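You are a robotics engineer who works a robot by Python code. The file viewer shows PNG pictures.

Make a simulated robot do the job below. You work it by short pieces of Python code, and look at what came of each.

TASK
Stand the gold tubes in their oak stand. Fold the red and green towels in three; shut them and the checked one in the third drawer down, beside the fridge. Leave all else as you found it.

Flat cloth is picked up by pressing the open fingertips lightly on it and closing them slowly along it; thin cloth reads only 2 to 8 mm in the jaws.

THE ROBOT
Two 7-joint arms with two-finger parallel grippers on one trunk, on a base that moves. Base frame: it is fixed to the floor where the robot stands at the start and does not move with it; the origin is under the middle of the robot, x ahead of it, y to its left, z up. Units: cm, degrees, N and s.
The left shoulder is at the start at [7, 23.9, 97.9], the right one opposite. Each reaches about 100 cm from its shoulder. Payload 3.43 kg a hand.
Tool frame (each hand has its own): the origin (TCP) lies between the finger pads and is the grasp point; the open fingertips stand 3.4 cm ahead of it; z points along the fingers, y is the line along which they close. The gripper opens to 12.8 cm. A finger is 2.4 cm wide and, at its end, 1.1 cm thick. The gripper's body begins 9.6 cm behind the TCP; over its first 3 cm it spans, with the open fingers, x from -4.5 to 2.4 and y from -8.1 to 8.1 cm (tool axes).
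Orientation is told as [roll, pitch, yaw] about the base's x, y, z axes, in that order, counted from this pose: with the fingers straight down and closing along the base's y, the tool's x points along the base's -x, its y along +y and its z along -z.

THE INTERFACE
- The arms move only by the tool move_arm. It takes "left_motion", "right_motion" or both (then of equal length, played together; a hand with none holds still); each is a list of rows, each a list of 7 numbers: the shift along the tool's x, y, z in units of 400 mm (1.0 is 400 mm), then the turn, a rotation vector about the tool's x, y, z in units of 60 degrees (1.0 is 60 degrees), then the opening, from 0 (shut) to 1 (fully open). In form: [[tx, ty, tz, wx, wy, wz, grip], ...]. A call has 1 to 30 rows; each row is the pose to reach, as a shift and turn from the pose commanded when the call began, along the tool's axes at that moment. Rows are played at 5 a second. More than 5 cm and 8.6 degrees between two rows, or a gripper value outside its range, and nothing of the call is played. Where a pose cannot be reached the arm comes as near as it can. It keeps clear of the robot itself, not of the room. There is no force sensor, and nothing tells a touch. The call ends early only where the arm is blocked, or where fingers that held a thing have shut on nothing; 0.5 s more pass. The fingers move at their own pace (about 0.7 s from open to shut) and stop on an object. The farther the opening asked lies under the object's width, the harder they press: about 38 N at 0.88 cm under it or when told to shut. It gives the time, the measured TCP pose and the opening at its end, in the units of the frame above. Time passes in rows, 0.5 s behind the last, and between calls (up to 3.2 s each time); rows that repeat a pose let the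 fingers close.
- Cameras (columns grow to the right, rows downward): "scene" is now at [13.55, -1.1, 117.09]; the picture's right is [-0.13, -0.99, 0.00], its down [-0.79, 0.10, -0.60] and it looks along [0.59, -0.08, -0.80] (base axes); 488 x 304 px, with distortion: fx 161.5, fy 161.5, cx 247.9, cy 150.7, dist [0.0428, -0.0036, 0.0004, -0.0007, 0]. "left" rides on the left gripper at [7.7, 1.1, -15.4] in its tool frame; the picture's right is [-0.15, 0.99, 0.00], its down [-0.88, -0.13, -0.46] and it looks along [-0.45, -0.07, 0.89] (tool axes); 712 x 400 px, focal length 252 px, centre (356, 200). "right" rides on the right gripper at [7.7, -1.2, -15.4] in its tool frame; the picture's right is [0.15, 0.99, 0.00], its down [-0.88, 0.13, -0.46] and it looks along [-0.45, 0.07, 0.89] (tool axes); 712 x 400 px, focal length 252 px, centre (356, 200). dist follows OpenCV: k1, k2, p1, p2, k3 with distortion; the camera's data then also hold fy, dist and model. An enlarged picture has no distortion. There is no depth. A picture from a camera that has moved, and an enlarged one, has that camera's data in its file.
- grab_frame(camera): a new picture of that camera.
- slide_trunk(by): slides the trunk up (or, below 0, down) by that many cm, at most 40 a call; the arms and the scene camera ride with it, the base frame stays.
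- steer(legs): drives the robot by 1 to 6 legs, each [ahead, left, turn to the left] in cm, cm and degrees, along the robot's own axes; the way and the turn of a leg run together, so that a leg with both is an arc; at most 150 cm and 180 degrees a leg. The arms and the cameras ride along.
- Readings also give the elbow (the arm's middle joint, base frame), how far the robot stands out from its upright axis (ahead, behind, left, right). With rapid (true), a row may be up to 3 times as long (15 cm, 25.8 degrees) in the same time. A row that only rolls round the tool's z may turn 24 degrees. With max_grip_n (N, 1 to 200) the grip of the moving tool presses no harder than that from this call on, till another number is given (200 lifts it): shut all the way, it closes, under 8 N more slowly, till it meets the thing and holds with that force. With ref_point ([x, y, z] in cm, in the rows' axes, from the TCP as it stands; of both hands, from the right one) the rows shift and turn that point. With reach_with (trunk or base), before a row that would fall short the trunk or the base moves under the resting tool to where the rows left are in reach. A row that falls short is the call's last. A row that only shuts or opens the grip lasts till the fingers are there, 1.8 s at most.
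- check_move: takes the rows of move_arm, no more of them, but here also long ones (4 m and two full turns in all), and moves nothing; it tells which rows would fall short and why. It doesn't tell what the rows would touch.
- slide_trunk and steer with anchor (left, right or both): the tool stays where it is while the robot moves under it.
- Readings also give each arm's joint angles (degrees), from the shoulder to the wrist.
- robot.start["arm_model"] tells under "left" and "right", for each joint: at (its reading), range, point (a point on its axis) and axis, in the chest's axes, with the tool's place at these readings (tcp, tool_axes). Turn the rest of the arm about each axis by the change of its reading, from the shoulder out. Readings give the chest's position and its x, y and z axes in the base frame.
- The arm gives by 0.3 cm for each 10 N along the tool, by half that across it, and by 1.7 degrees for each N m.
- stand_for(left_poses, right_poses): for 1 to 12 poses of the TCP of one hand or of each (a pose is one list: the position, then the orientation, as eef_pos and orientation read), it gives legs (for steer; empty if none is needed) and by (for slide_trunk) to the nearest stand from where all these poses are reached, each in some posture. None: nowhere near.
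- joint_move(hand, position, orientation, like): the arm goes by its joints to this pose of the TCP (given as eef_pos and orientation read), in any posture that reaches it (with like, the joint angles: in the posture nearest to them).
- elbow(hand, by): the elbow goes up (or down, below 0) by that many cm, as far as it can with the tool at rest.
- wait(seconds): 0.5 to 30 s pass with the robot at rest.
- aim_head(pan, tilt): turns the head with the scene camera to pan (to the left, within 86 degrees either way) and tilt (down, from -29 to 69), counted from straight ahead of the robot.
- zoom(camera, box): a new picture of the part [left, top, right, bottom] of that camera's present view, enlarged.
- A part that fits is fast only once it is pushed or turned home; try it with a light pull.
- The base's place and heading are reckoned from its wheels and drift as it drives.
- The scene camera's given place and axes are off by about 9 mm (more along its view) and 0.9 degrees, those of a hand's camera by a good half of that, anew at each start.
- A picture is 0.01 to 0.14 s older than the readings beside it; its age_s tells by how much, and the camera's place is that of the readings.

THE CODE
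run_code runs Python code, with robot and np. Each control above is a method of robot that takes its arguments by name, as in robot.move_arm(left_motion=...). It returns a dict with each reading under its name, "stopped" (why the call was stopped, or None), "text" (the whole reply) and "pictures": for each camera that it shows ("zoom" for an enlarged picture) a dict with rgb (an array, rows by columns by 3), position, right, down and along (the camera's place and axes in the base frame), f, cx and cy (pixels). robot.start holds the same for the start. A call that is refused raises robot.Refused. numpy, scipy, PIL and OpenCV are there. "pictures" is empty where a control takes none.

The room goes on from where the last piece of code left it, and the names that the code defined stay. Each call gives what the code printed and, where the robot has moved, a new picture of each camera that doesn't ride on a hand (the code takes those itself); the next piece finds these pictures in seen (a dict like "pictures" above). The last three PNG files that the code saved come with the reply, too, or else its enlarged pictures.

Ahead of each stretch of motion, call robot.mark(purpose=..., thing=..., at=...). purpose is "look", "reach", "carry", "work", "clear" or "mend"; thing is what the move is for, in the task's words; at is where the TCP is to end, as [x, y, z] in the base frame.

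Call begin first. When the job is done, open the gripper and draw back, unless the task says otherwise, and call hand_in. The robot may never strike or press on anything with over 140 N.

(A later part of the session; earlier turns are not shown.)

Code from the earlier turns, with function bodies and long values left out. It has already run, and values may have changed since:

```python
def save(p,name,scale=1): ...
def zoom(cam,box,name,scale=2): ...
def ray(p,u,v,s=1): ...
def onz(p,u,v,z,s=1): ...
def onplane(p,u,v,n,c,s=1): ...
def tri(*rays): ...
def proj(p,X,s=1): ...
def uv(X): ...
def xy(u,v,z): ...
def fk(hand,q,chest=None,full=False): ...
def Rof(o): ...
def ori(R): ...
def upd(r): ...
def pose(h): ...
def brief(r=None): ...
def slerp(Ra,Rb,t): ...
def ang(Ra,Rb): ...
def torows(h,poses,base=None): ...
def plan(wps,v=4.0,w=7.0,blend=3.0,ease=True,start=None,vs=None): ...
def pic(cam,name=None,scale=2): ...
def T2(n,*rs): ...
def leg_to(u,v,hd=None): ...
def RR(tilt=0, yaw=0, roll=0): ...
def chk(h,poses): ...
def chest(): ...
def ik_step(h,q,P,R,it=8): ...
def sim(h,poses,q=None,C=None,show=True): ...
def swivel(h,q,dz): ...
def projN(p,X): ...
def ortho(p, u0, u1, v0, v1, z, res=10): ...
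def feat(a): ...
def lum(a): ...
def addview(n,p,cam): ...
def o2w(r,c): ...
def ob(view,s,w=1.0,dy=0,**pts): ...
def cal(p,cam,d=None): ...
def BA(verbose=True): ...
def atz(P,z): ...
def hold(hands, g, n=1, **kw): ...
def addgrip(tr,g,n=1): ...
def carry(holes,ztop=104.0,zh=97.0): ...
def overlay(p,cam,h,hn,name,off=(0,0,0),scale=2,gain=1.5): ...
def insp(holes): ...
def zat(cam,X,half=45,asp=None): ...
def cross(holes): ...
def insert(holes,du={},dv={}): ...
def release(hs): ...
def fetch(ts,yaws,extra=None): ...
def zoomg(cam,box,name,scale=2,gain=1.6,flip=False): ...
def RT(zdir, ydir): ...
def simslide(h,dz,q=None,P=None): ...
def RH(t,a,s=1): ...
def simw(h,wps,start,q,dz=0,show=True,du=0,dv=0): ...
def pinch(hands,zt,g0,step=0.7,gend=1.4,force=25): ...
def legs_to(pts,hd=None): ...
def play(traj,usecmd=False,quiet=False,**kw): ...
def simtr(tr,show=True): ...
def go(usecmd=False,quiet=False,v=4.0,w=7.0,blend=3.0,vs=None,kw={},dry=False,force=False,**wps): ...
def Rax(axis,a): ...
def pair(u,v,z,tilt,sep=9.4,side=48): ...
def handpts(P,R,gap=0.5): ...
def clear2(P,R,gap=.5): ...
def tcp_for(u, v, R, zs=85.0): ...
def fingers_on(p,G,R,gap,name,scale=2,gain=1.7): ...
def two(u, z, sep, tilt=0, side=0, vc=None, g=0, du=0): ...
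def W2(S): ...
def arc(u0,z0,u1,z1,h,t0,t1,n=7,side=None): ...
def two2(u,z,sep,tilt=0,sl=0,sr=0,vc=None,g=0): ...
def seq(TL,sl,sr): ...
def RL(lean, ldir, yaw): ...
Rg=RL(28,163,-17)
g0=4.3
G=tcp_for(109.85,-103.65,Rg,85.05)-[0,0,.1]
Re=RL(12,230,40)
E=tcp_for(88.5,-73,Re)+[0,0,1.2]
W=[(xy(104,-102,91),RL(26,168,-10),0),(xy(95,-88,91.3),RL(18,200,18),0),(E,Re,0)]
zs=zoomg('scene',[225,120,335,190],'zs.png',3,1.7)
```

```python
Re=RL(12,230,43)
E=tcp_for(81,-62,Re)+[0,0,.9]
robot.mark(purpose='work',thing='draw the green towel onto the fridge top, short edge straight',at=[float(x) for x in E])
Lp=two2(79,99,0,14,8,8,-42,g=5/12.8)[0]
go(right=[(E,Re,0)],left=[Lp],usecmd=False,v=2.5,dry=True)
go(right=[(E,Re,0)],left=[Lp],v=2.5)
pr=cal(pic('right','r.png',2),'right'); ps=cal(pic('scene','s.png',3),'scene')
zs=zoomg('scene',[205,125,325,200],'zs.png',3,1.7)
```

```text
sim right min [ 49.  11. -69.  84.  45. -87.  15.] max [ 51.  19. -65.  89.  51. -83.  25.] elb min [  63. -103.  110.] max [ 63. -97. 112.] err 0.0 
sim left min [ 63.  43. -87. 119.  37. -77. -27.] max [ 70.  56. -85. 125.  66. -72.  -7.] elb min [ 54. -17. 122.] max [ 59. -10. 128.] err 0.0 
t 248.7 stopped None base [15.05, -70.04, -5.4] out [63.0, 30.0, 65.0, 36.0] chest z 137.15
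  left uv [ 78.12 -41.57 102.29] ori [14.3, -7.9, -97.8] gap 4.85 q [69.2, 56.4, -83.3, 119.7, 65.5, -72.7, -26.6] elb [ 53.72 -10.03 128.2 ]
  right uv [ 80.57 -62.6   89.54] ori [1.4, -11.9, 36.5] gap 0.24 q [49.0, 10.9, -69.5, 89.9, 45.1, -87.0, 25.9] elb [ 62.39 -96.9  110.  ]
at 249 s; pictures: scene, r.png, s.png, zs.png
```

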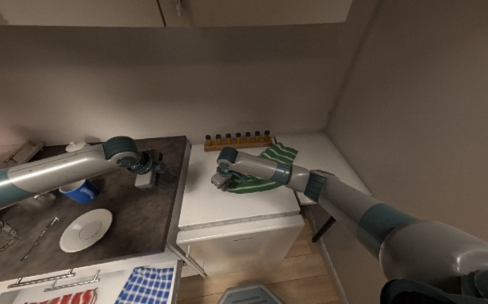

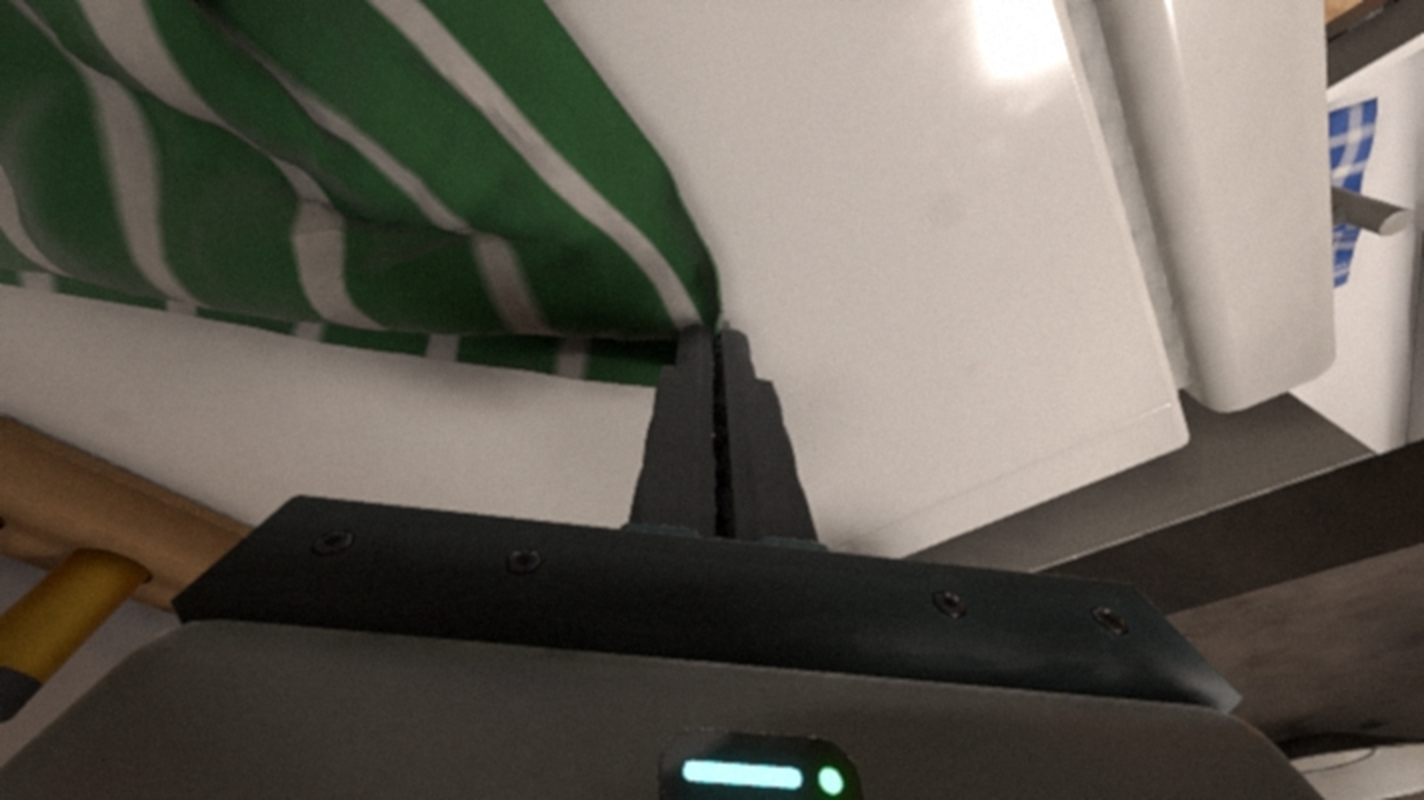

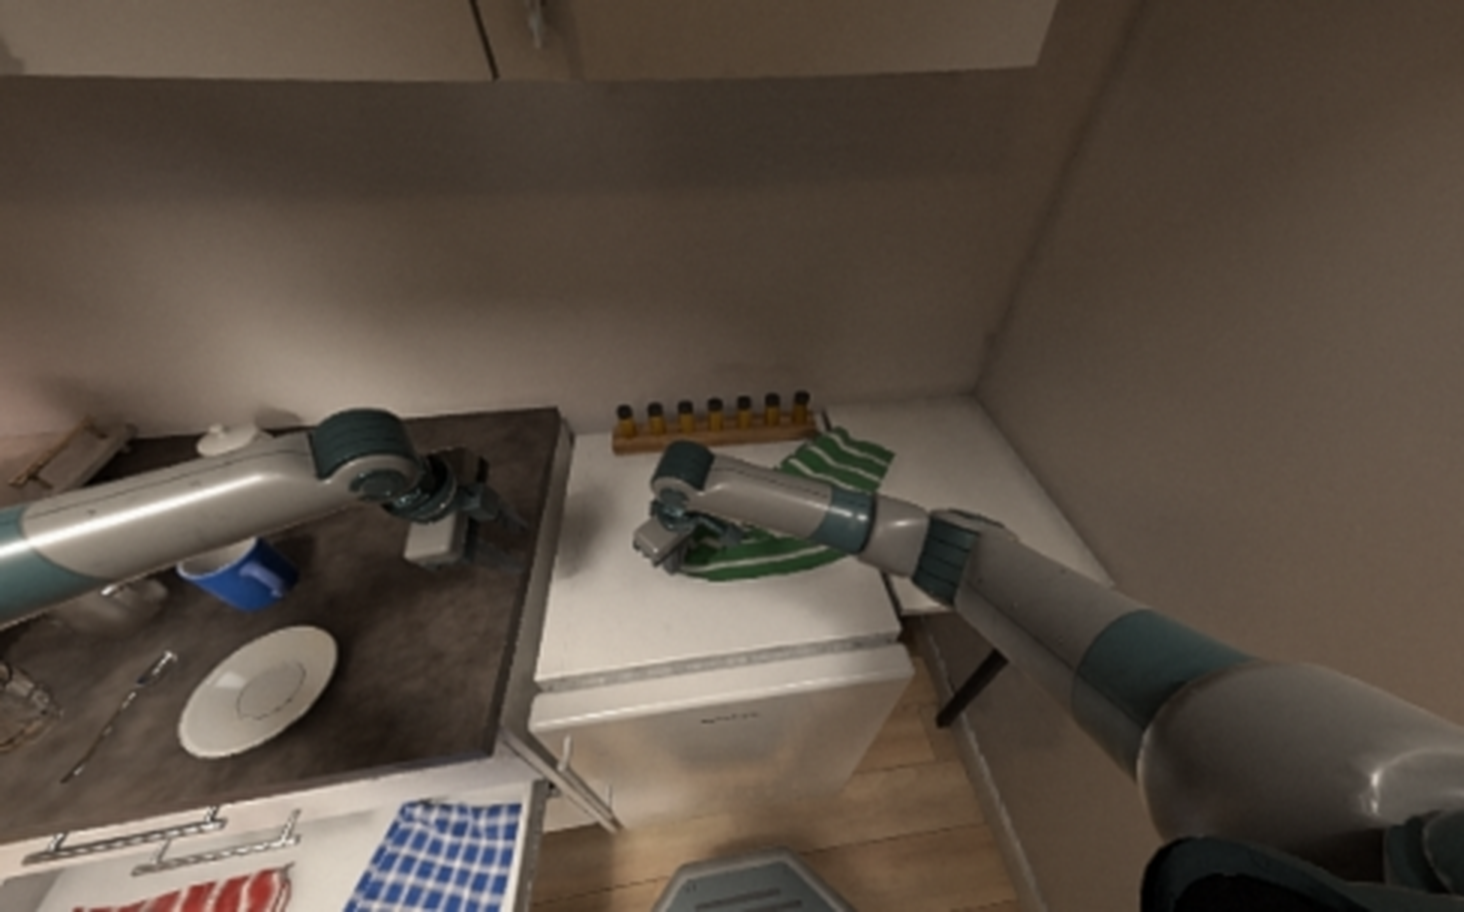

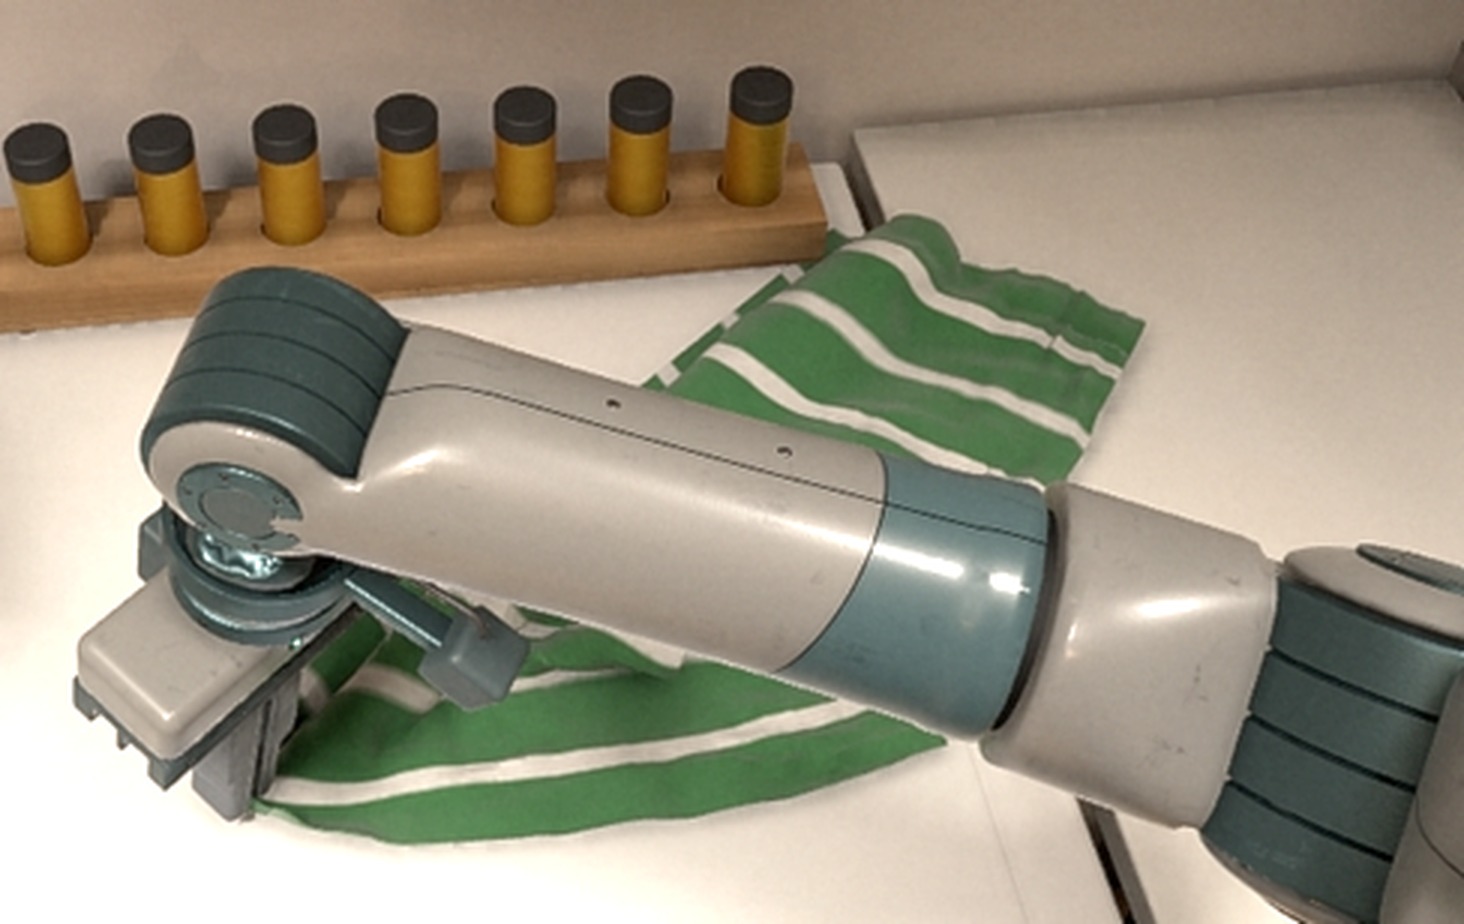

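```python
print(uv(onz(zs,945,742,85.3,3)).round(1),uv(onz(zs,410,843,85.3,3)).round(1),uv(onz(zs,660,828,85.3,3)).round(1))
robot.mark(purpose='reach',thing='green towel, both corners of its short edge',at=[float(x) for x in xy(82,-90,88.6)])
yh=Re[:,1]
R1=(E+yh*1.6-[0,0,.3],Re,3.4/12.8); R2=(E+yh*1.2+[0,0,3.5],Re,4.35/12.8)
Hh=two2(80.5,91,28,4,8,8,-76.5,g=4.35/12.8)
tr=go(right=[R1,R2,Hh[1]],left=[Lp,Lp,Hh[0]],usecmd=True,vs=[.8,2,3.5],blend=1,dry=True)
# clearance between the hands along the way
print([round(float(np.linalg.norm(a[0]-b[0])),0) for a,b in zip(tr['left'],tr['right'])])
play(tr,usecmd=True)
pl=cal(pic('left','l.png',2),'left'); pr=cal(pic('right','r.png',2),'right')
zs=zoomg('scene',[205,125,325,200],'zs.png',3,1.7)
```

```text
[ 79.8 -92.1  85.3] [ 78.1 -69.2  85.3] [ 77.4 -79.4  85.3]
sim right min [ 49.  10. -70.  89.  45. -91. -36.] max [ 54.  45. -69. 104.  66. -81.  27.] elb min [  57. -120.  110.] max [ 63. -96. 119.] err 0.0 
sim left min [ 66.  26. -87.  99.  65. -77. -27.] max [ 69.  56. -83. 119.  66. -73. -17.] elb min [ 54. -28. 121.] max [ 66. -10. 128.] err 0.0 
[24.0, 24.0, 23.0, 23.0, 22.0, 23.0, 24.0, 24.0, 25.0, 26.0, 27.0, 28.0, 29.0, 29.0]
t 253.1 stopped None base [15.05, -70.04, -5.4] out [64.0, 30.0, 47.0, 61.0] chest z 137.21
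  left uv [ 80.22 -62.09  94.37] ori [4.1, -7.9, -96.5] gap 4.25 q [66.1, 26.6, -86.7, 100.0, 65.9, -77.6, -16.9] elb [ 65.49 -27.61 121.3 ]
  right uv [ 80.14 -90.95  94.36] ori [-4.1, -8.0, 84.4] gap 4.34 q [53.9, 45.5, -69.3, 105.0, 65.8, -81.2, -34.8] elb [  56.35 -120.14  119.2 ]
at 253 s; pictures: scene, l.png, r.png, zs.png
```

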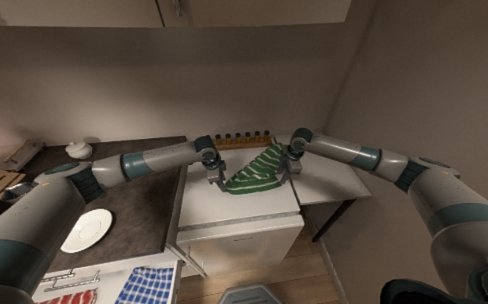

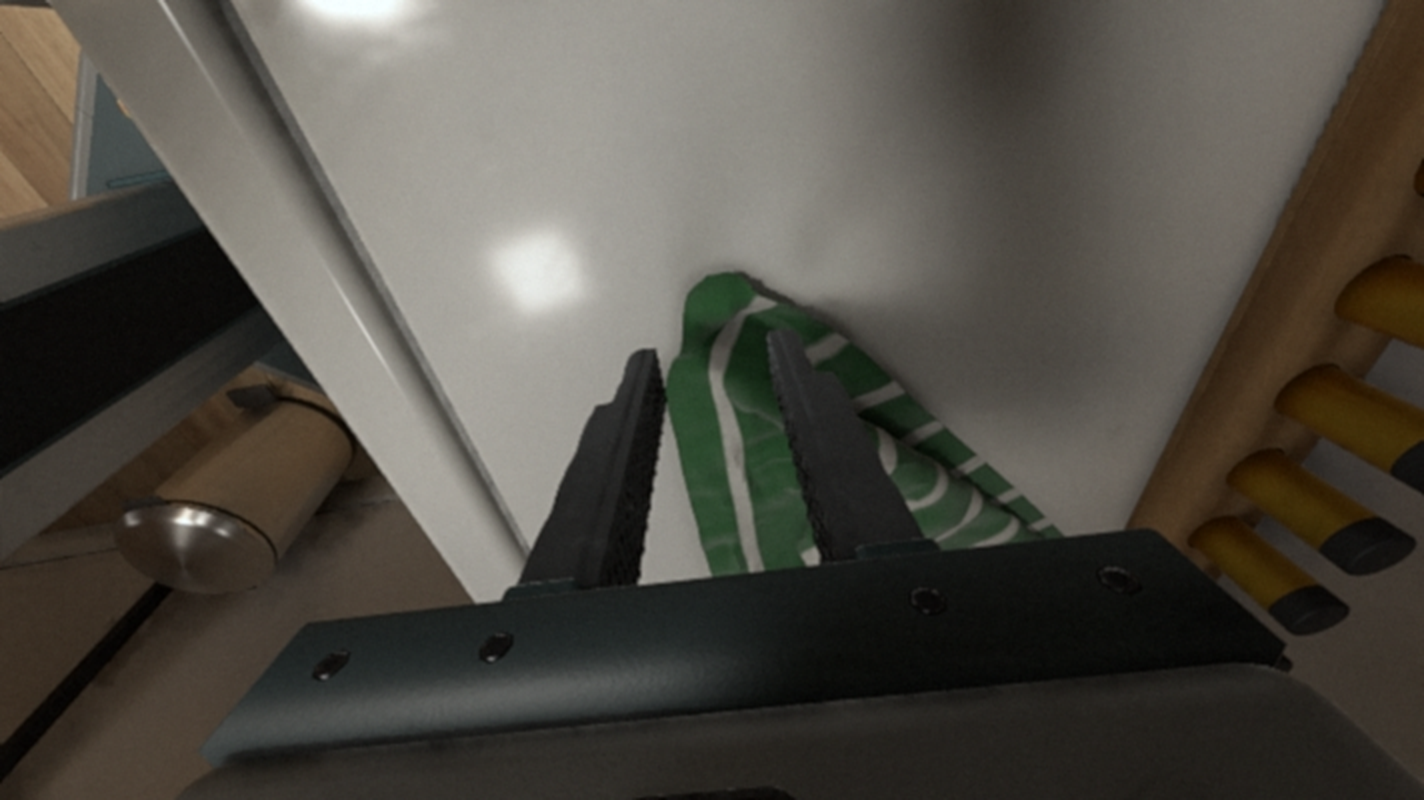

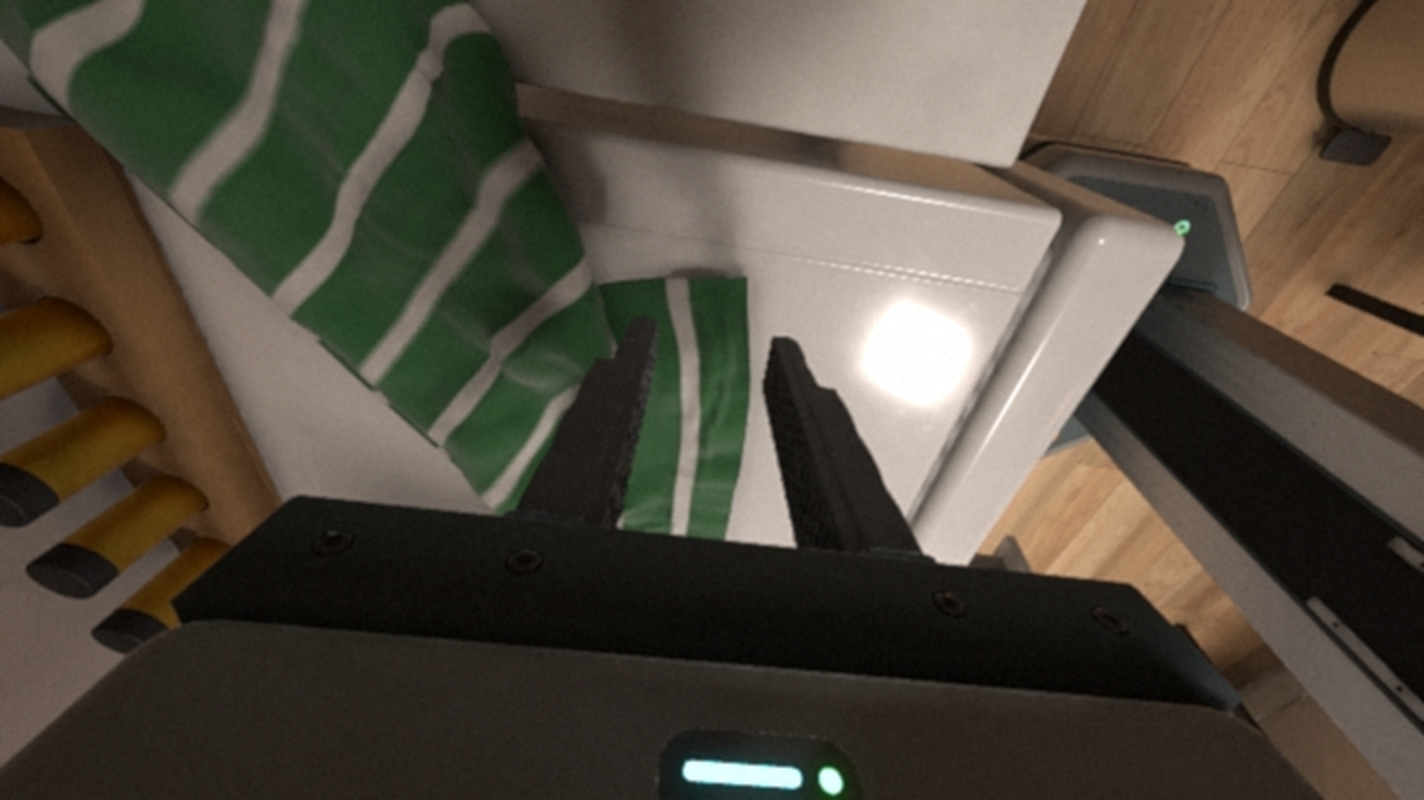

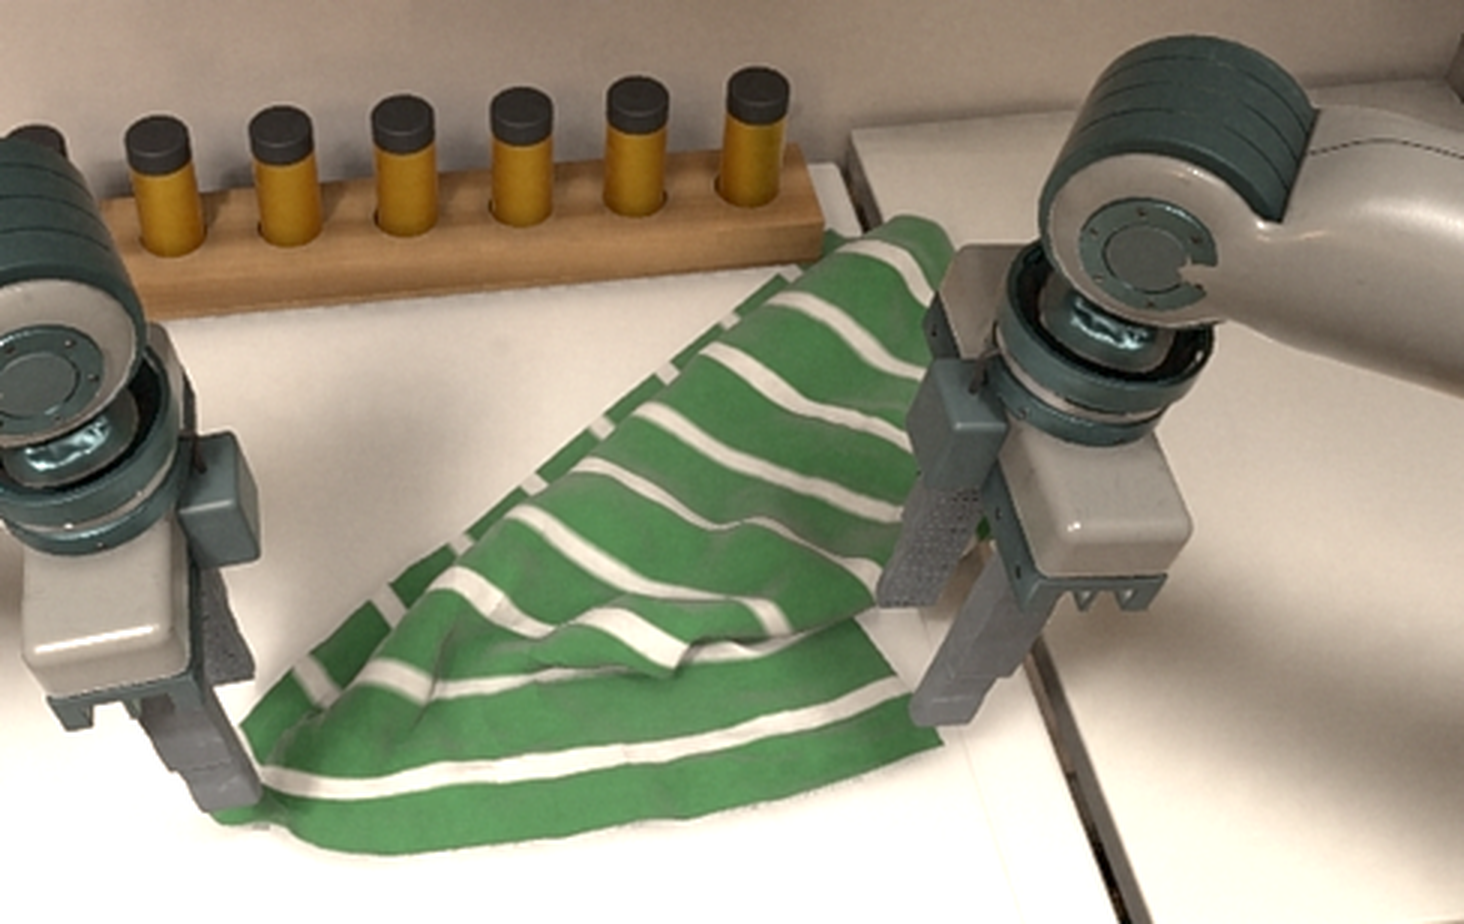

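```python
zl=zoomg('left',[300,115,450,200],'zl.png',2,2.0)
zr=zoomg('right',[280,120,430,205],'zr.png',2,2.0)
zs2=zoomg('scene',[215,175,245,200],'zs.png',3,1.5)
for pt in[(747,278),(749,340),(747,420),(735,490),(668,279),(600,285)]: print('R',pt,uv(onz(pr,*pt,85.15,2)).round(1))
```

```text
R (747, 278) [ 79.2 -91.6  85.2]
R (749, 340) [ 78.5 -88.3  85.2]
R (747, 420) [ 77.7 -83.2  85.2]
R (735, 490) [ 77.5 -77.5  85.2]
R (668, 279) [ 83.1 -90.9  85.2]
R (600, 285) [ 86.4 -90.   85.2]
at 253 s; pictures: zl.png, zr.png, zs.png
```

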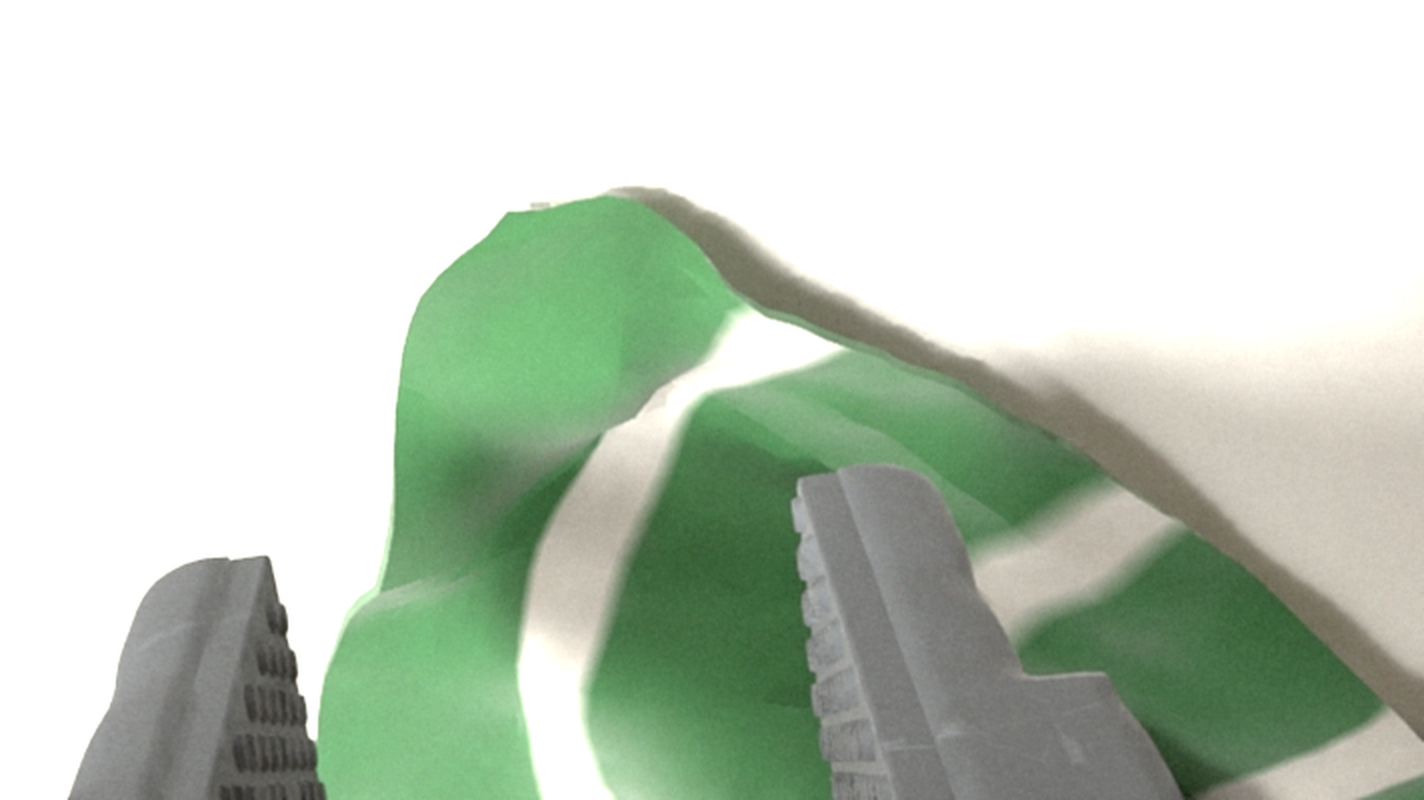

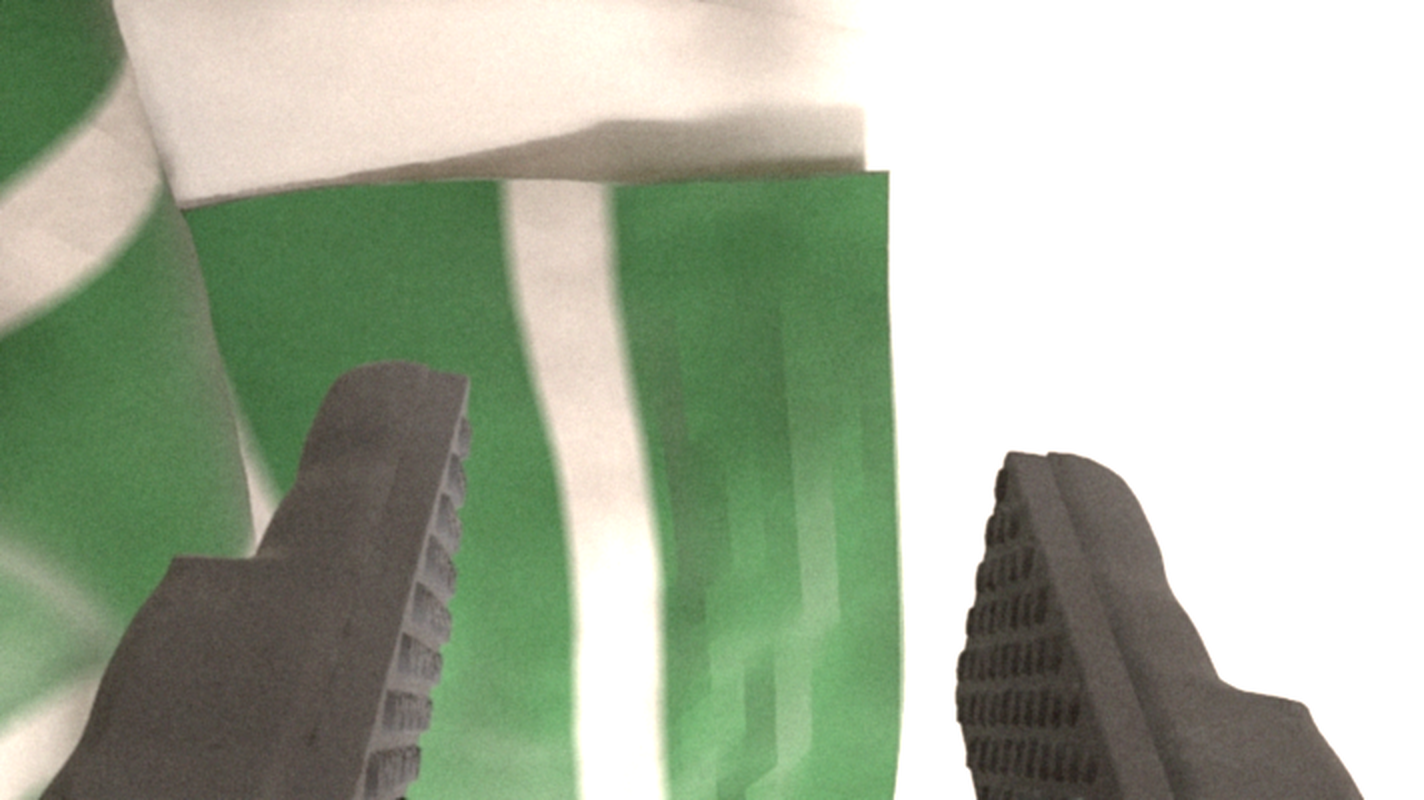

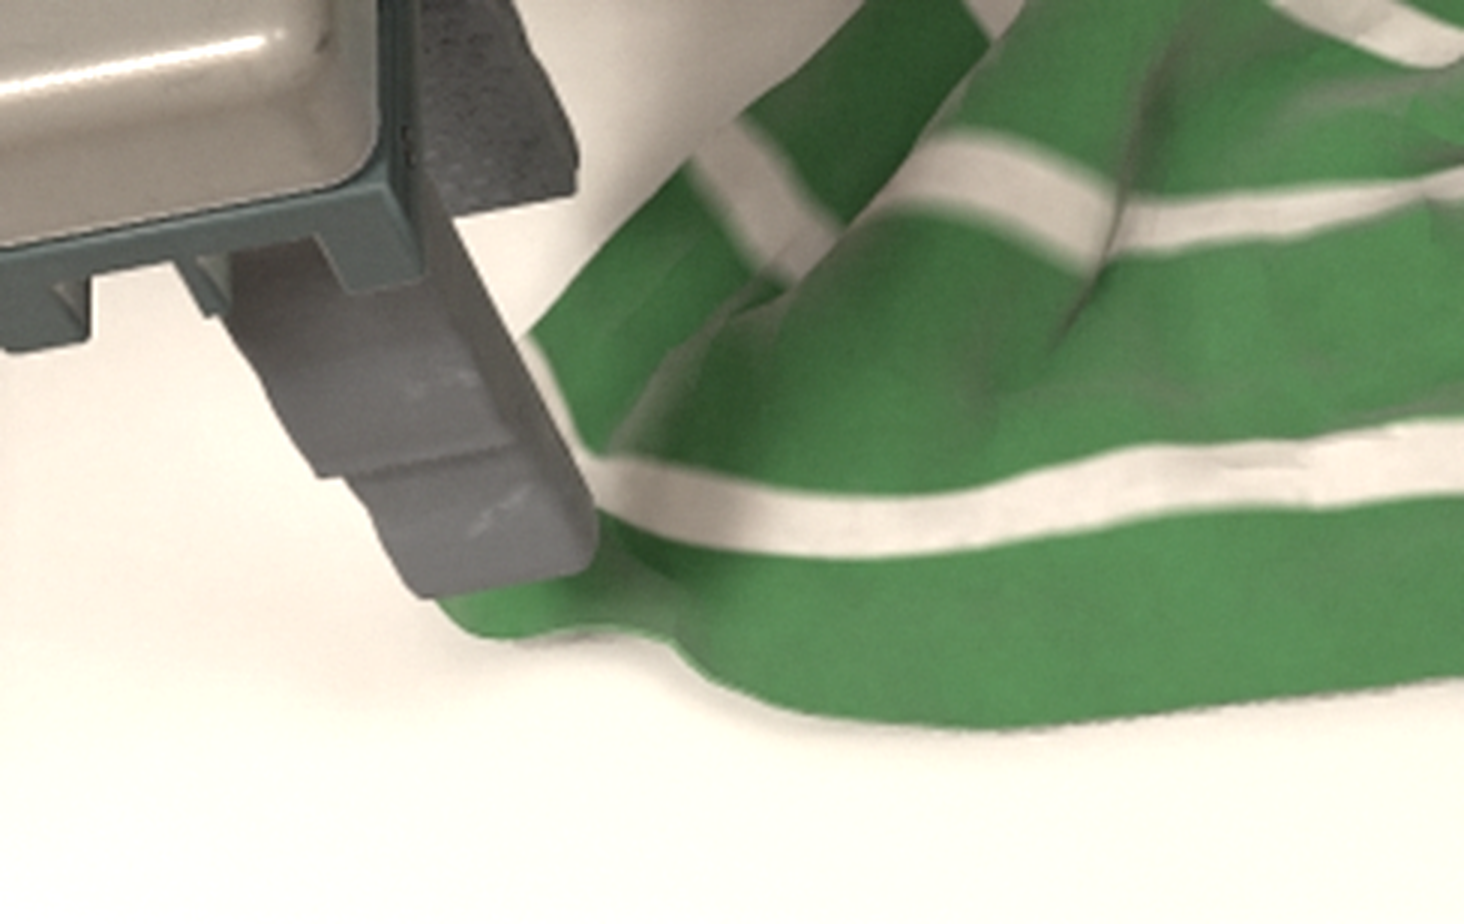

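```python
for pt in[(510,212),(420,298),(397,450),(380,592),(320,700),(620,197),(755,310),(850,350)]: print('L',pt,uv(onz(zl,*pt,85.4,2)).round(1))
T2('E2 stripe1 far',ray(zl,850,350,2),ray(zs2,528,335,3))
T2('Rcorner',ray(zr,888,172,2),ray(zs,943,744,3))
T2('R stripe',ray(zr,500,182,2),ray(zs,895,675,3))
```

```text
L (510, 212) [ 80.9 -60.8  85.4]
L (420, 298) [ 79.8 -61.6  85.4]
L (397, 450) [ 79.3 -63.2  85.4]
L (380, 592) [ 78.8 -64.9  85.4]
L (320, 700) [ 77.9 -66.1  85.4]
L (620, 197) [ 82.  -60.9  85.4]
L (755, 310) [ 83.3 -62.4  85.4]
L (850, 350) [ 84.2 -63.   85.4]
E2 stripe1 far uv [ 84.09 -62.64  86.15] [0.01, 0.01]
Rcorner uv [ 79.31 -91.96  85.9 ] [0.03, 0.03]
R stripe uv [ 83.22 -91.01  85.48] [0.03, 0.03]
at 253 s; pictures: none, as the robot has not moved
```

```python
def edge_pinch(e,ndeg,hand,depth=3.1,out=0.85,side=8,zs=85.0):
    n=np.array([np.cos(np.radians(ndeg)),np.sin(np.radians(ndeg))]); g=depth+out
    c=np.array(e)+n*(depth-out)/2
    R=RR(side,(-90 if hand=='left' else 90)+ndeg)
    return tcp_for(c[0],c[1],R,zs)-[0,0,.12],R,g
GLt,RLt,g1=edge_pinch((79.4,-62.85),-17,'left',3.15); GRt,RRt,g2=edge_pinch((78.9,-89.7),11,'right',3.15)
fingers_on(pl,GLt,RLt,g1,'fl.png'); fingers_on(pr,GRt,RRt,g2,'fr.png')
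SEP=27.2; vg=-71.5
UP=[two2(80,92,26.8,0,8,8,-76),two2(77,104,SEP,0,8,8,-74.5),two2(69,120,SEP,-3,8,8,-72.5),two2(62,132,SEP,-6,8,8,vg)]
W=W2(UP); go(left=[(GLt,RLt,.3)]+W['left'],right=[(GRt,RRt,.3)]+W['right'],usecmd=True,dry=True);
```

```text
sim left min [  64.   23.  -89.   89.   67. -102.  -38.] max [100.  33. -64. 124. 121. -74.   9.] elb min [ 66. -30. 120.] max [ 67. -23. 145.] err 0.0 
sim right min [  53.   40.  -72.   96.   66. -111.  -48.] max [ 93.  45. -52. 127. 123. -79.   7.] elb min [  57. -120.  117.] max [  64. -118.  141.] err 0.0
at 253 s; pictures: fl.png, fr.png
```

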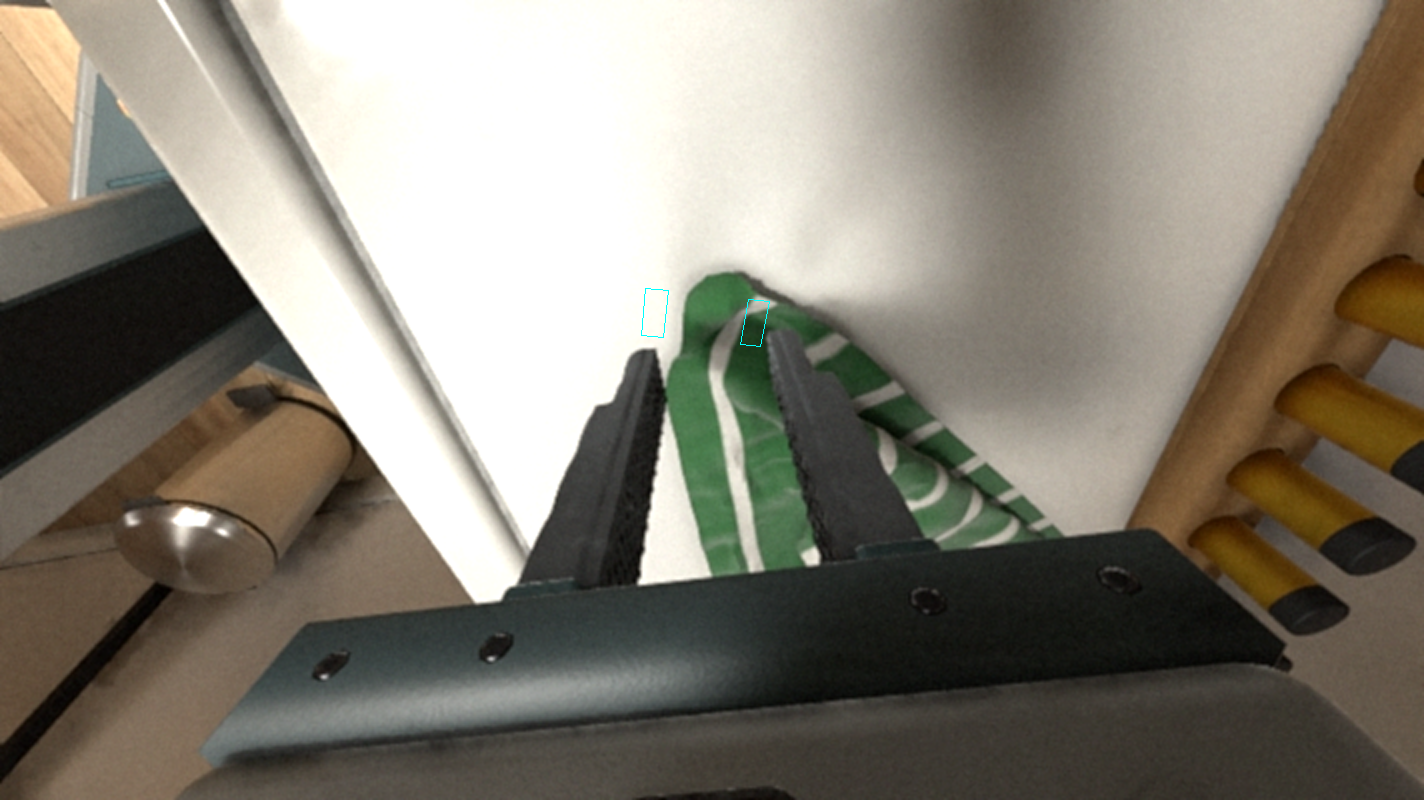

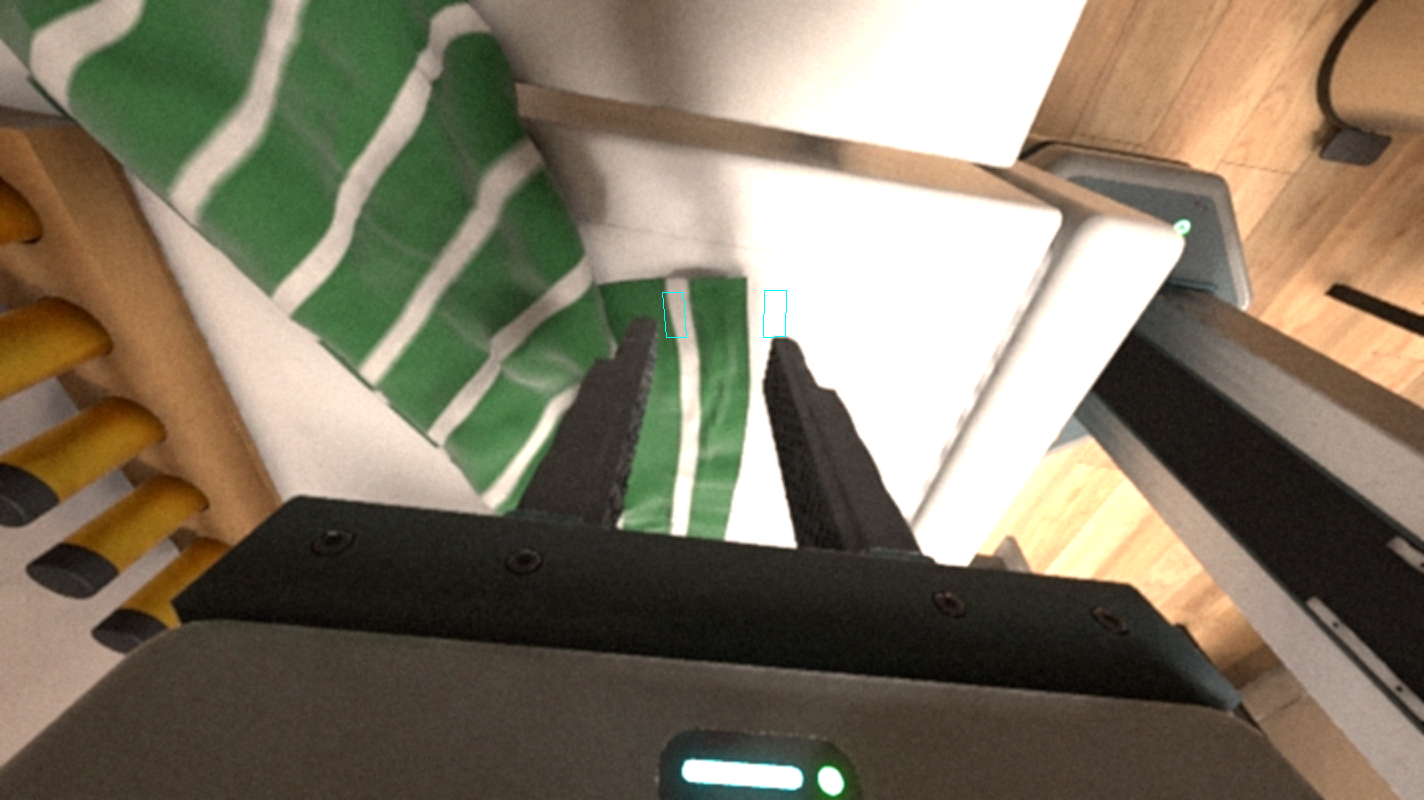

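```python
GRt,RRt,g2=edge_pinch((78.85,-89.4),11,'right',3.15)
go(left=[(GLt+[0,0,2.5],RLt,g1/12.8),(GLt,RLt,g1/12.8)],right=[(GRt+[0,0,2.5],RRt,g1/12.8),(GRt,RRt,g1/12.8)],usecmd=True,vs=[2,1.1],blend=1,quiet=True)
pinch({'left':(GLt,RLt,1),'right':(GRt,RRt,-1)},{'left':GLt[2],'right':GRt[2]},g1)
zl=zoomg('left',[290,115,440,200],'zl.png',2,2.0)
zr=zoomg('right',[280,115,430,200],'zr.png',2,2.0)
zs=zoomg('scene',[205,145,305,205],'zs.png',3,1.6)
```

```text
t 256.4 stopped None base [15.05, -70.04, -5.4] out [67.0, 30.0, 43.0, 57.0] chest z 137.21
  left uv [ 82.24 -63.25  88.75] ori [0.3, -8.0, -112.9] gap 0.29 q [64.9, 21.1, -89.8, 84.8, 72.4, -73.2, -42.9] elb [ 66.28 -31.45 119.8 ]
  right uv [ 81.65 -89.32  88.68] ori [-0.1, -7.9, 95.1] gap 0.24 q [53.3, 39.2, -72.3, 92.4, 68.0, -79.4, -51.3] elb [  58.48 -116.41  117.  ]
at 256 s; pictures: scene, zl.png, zr.png, zs.png
```

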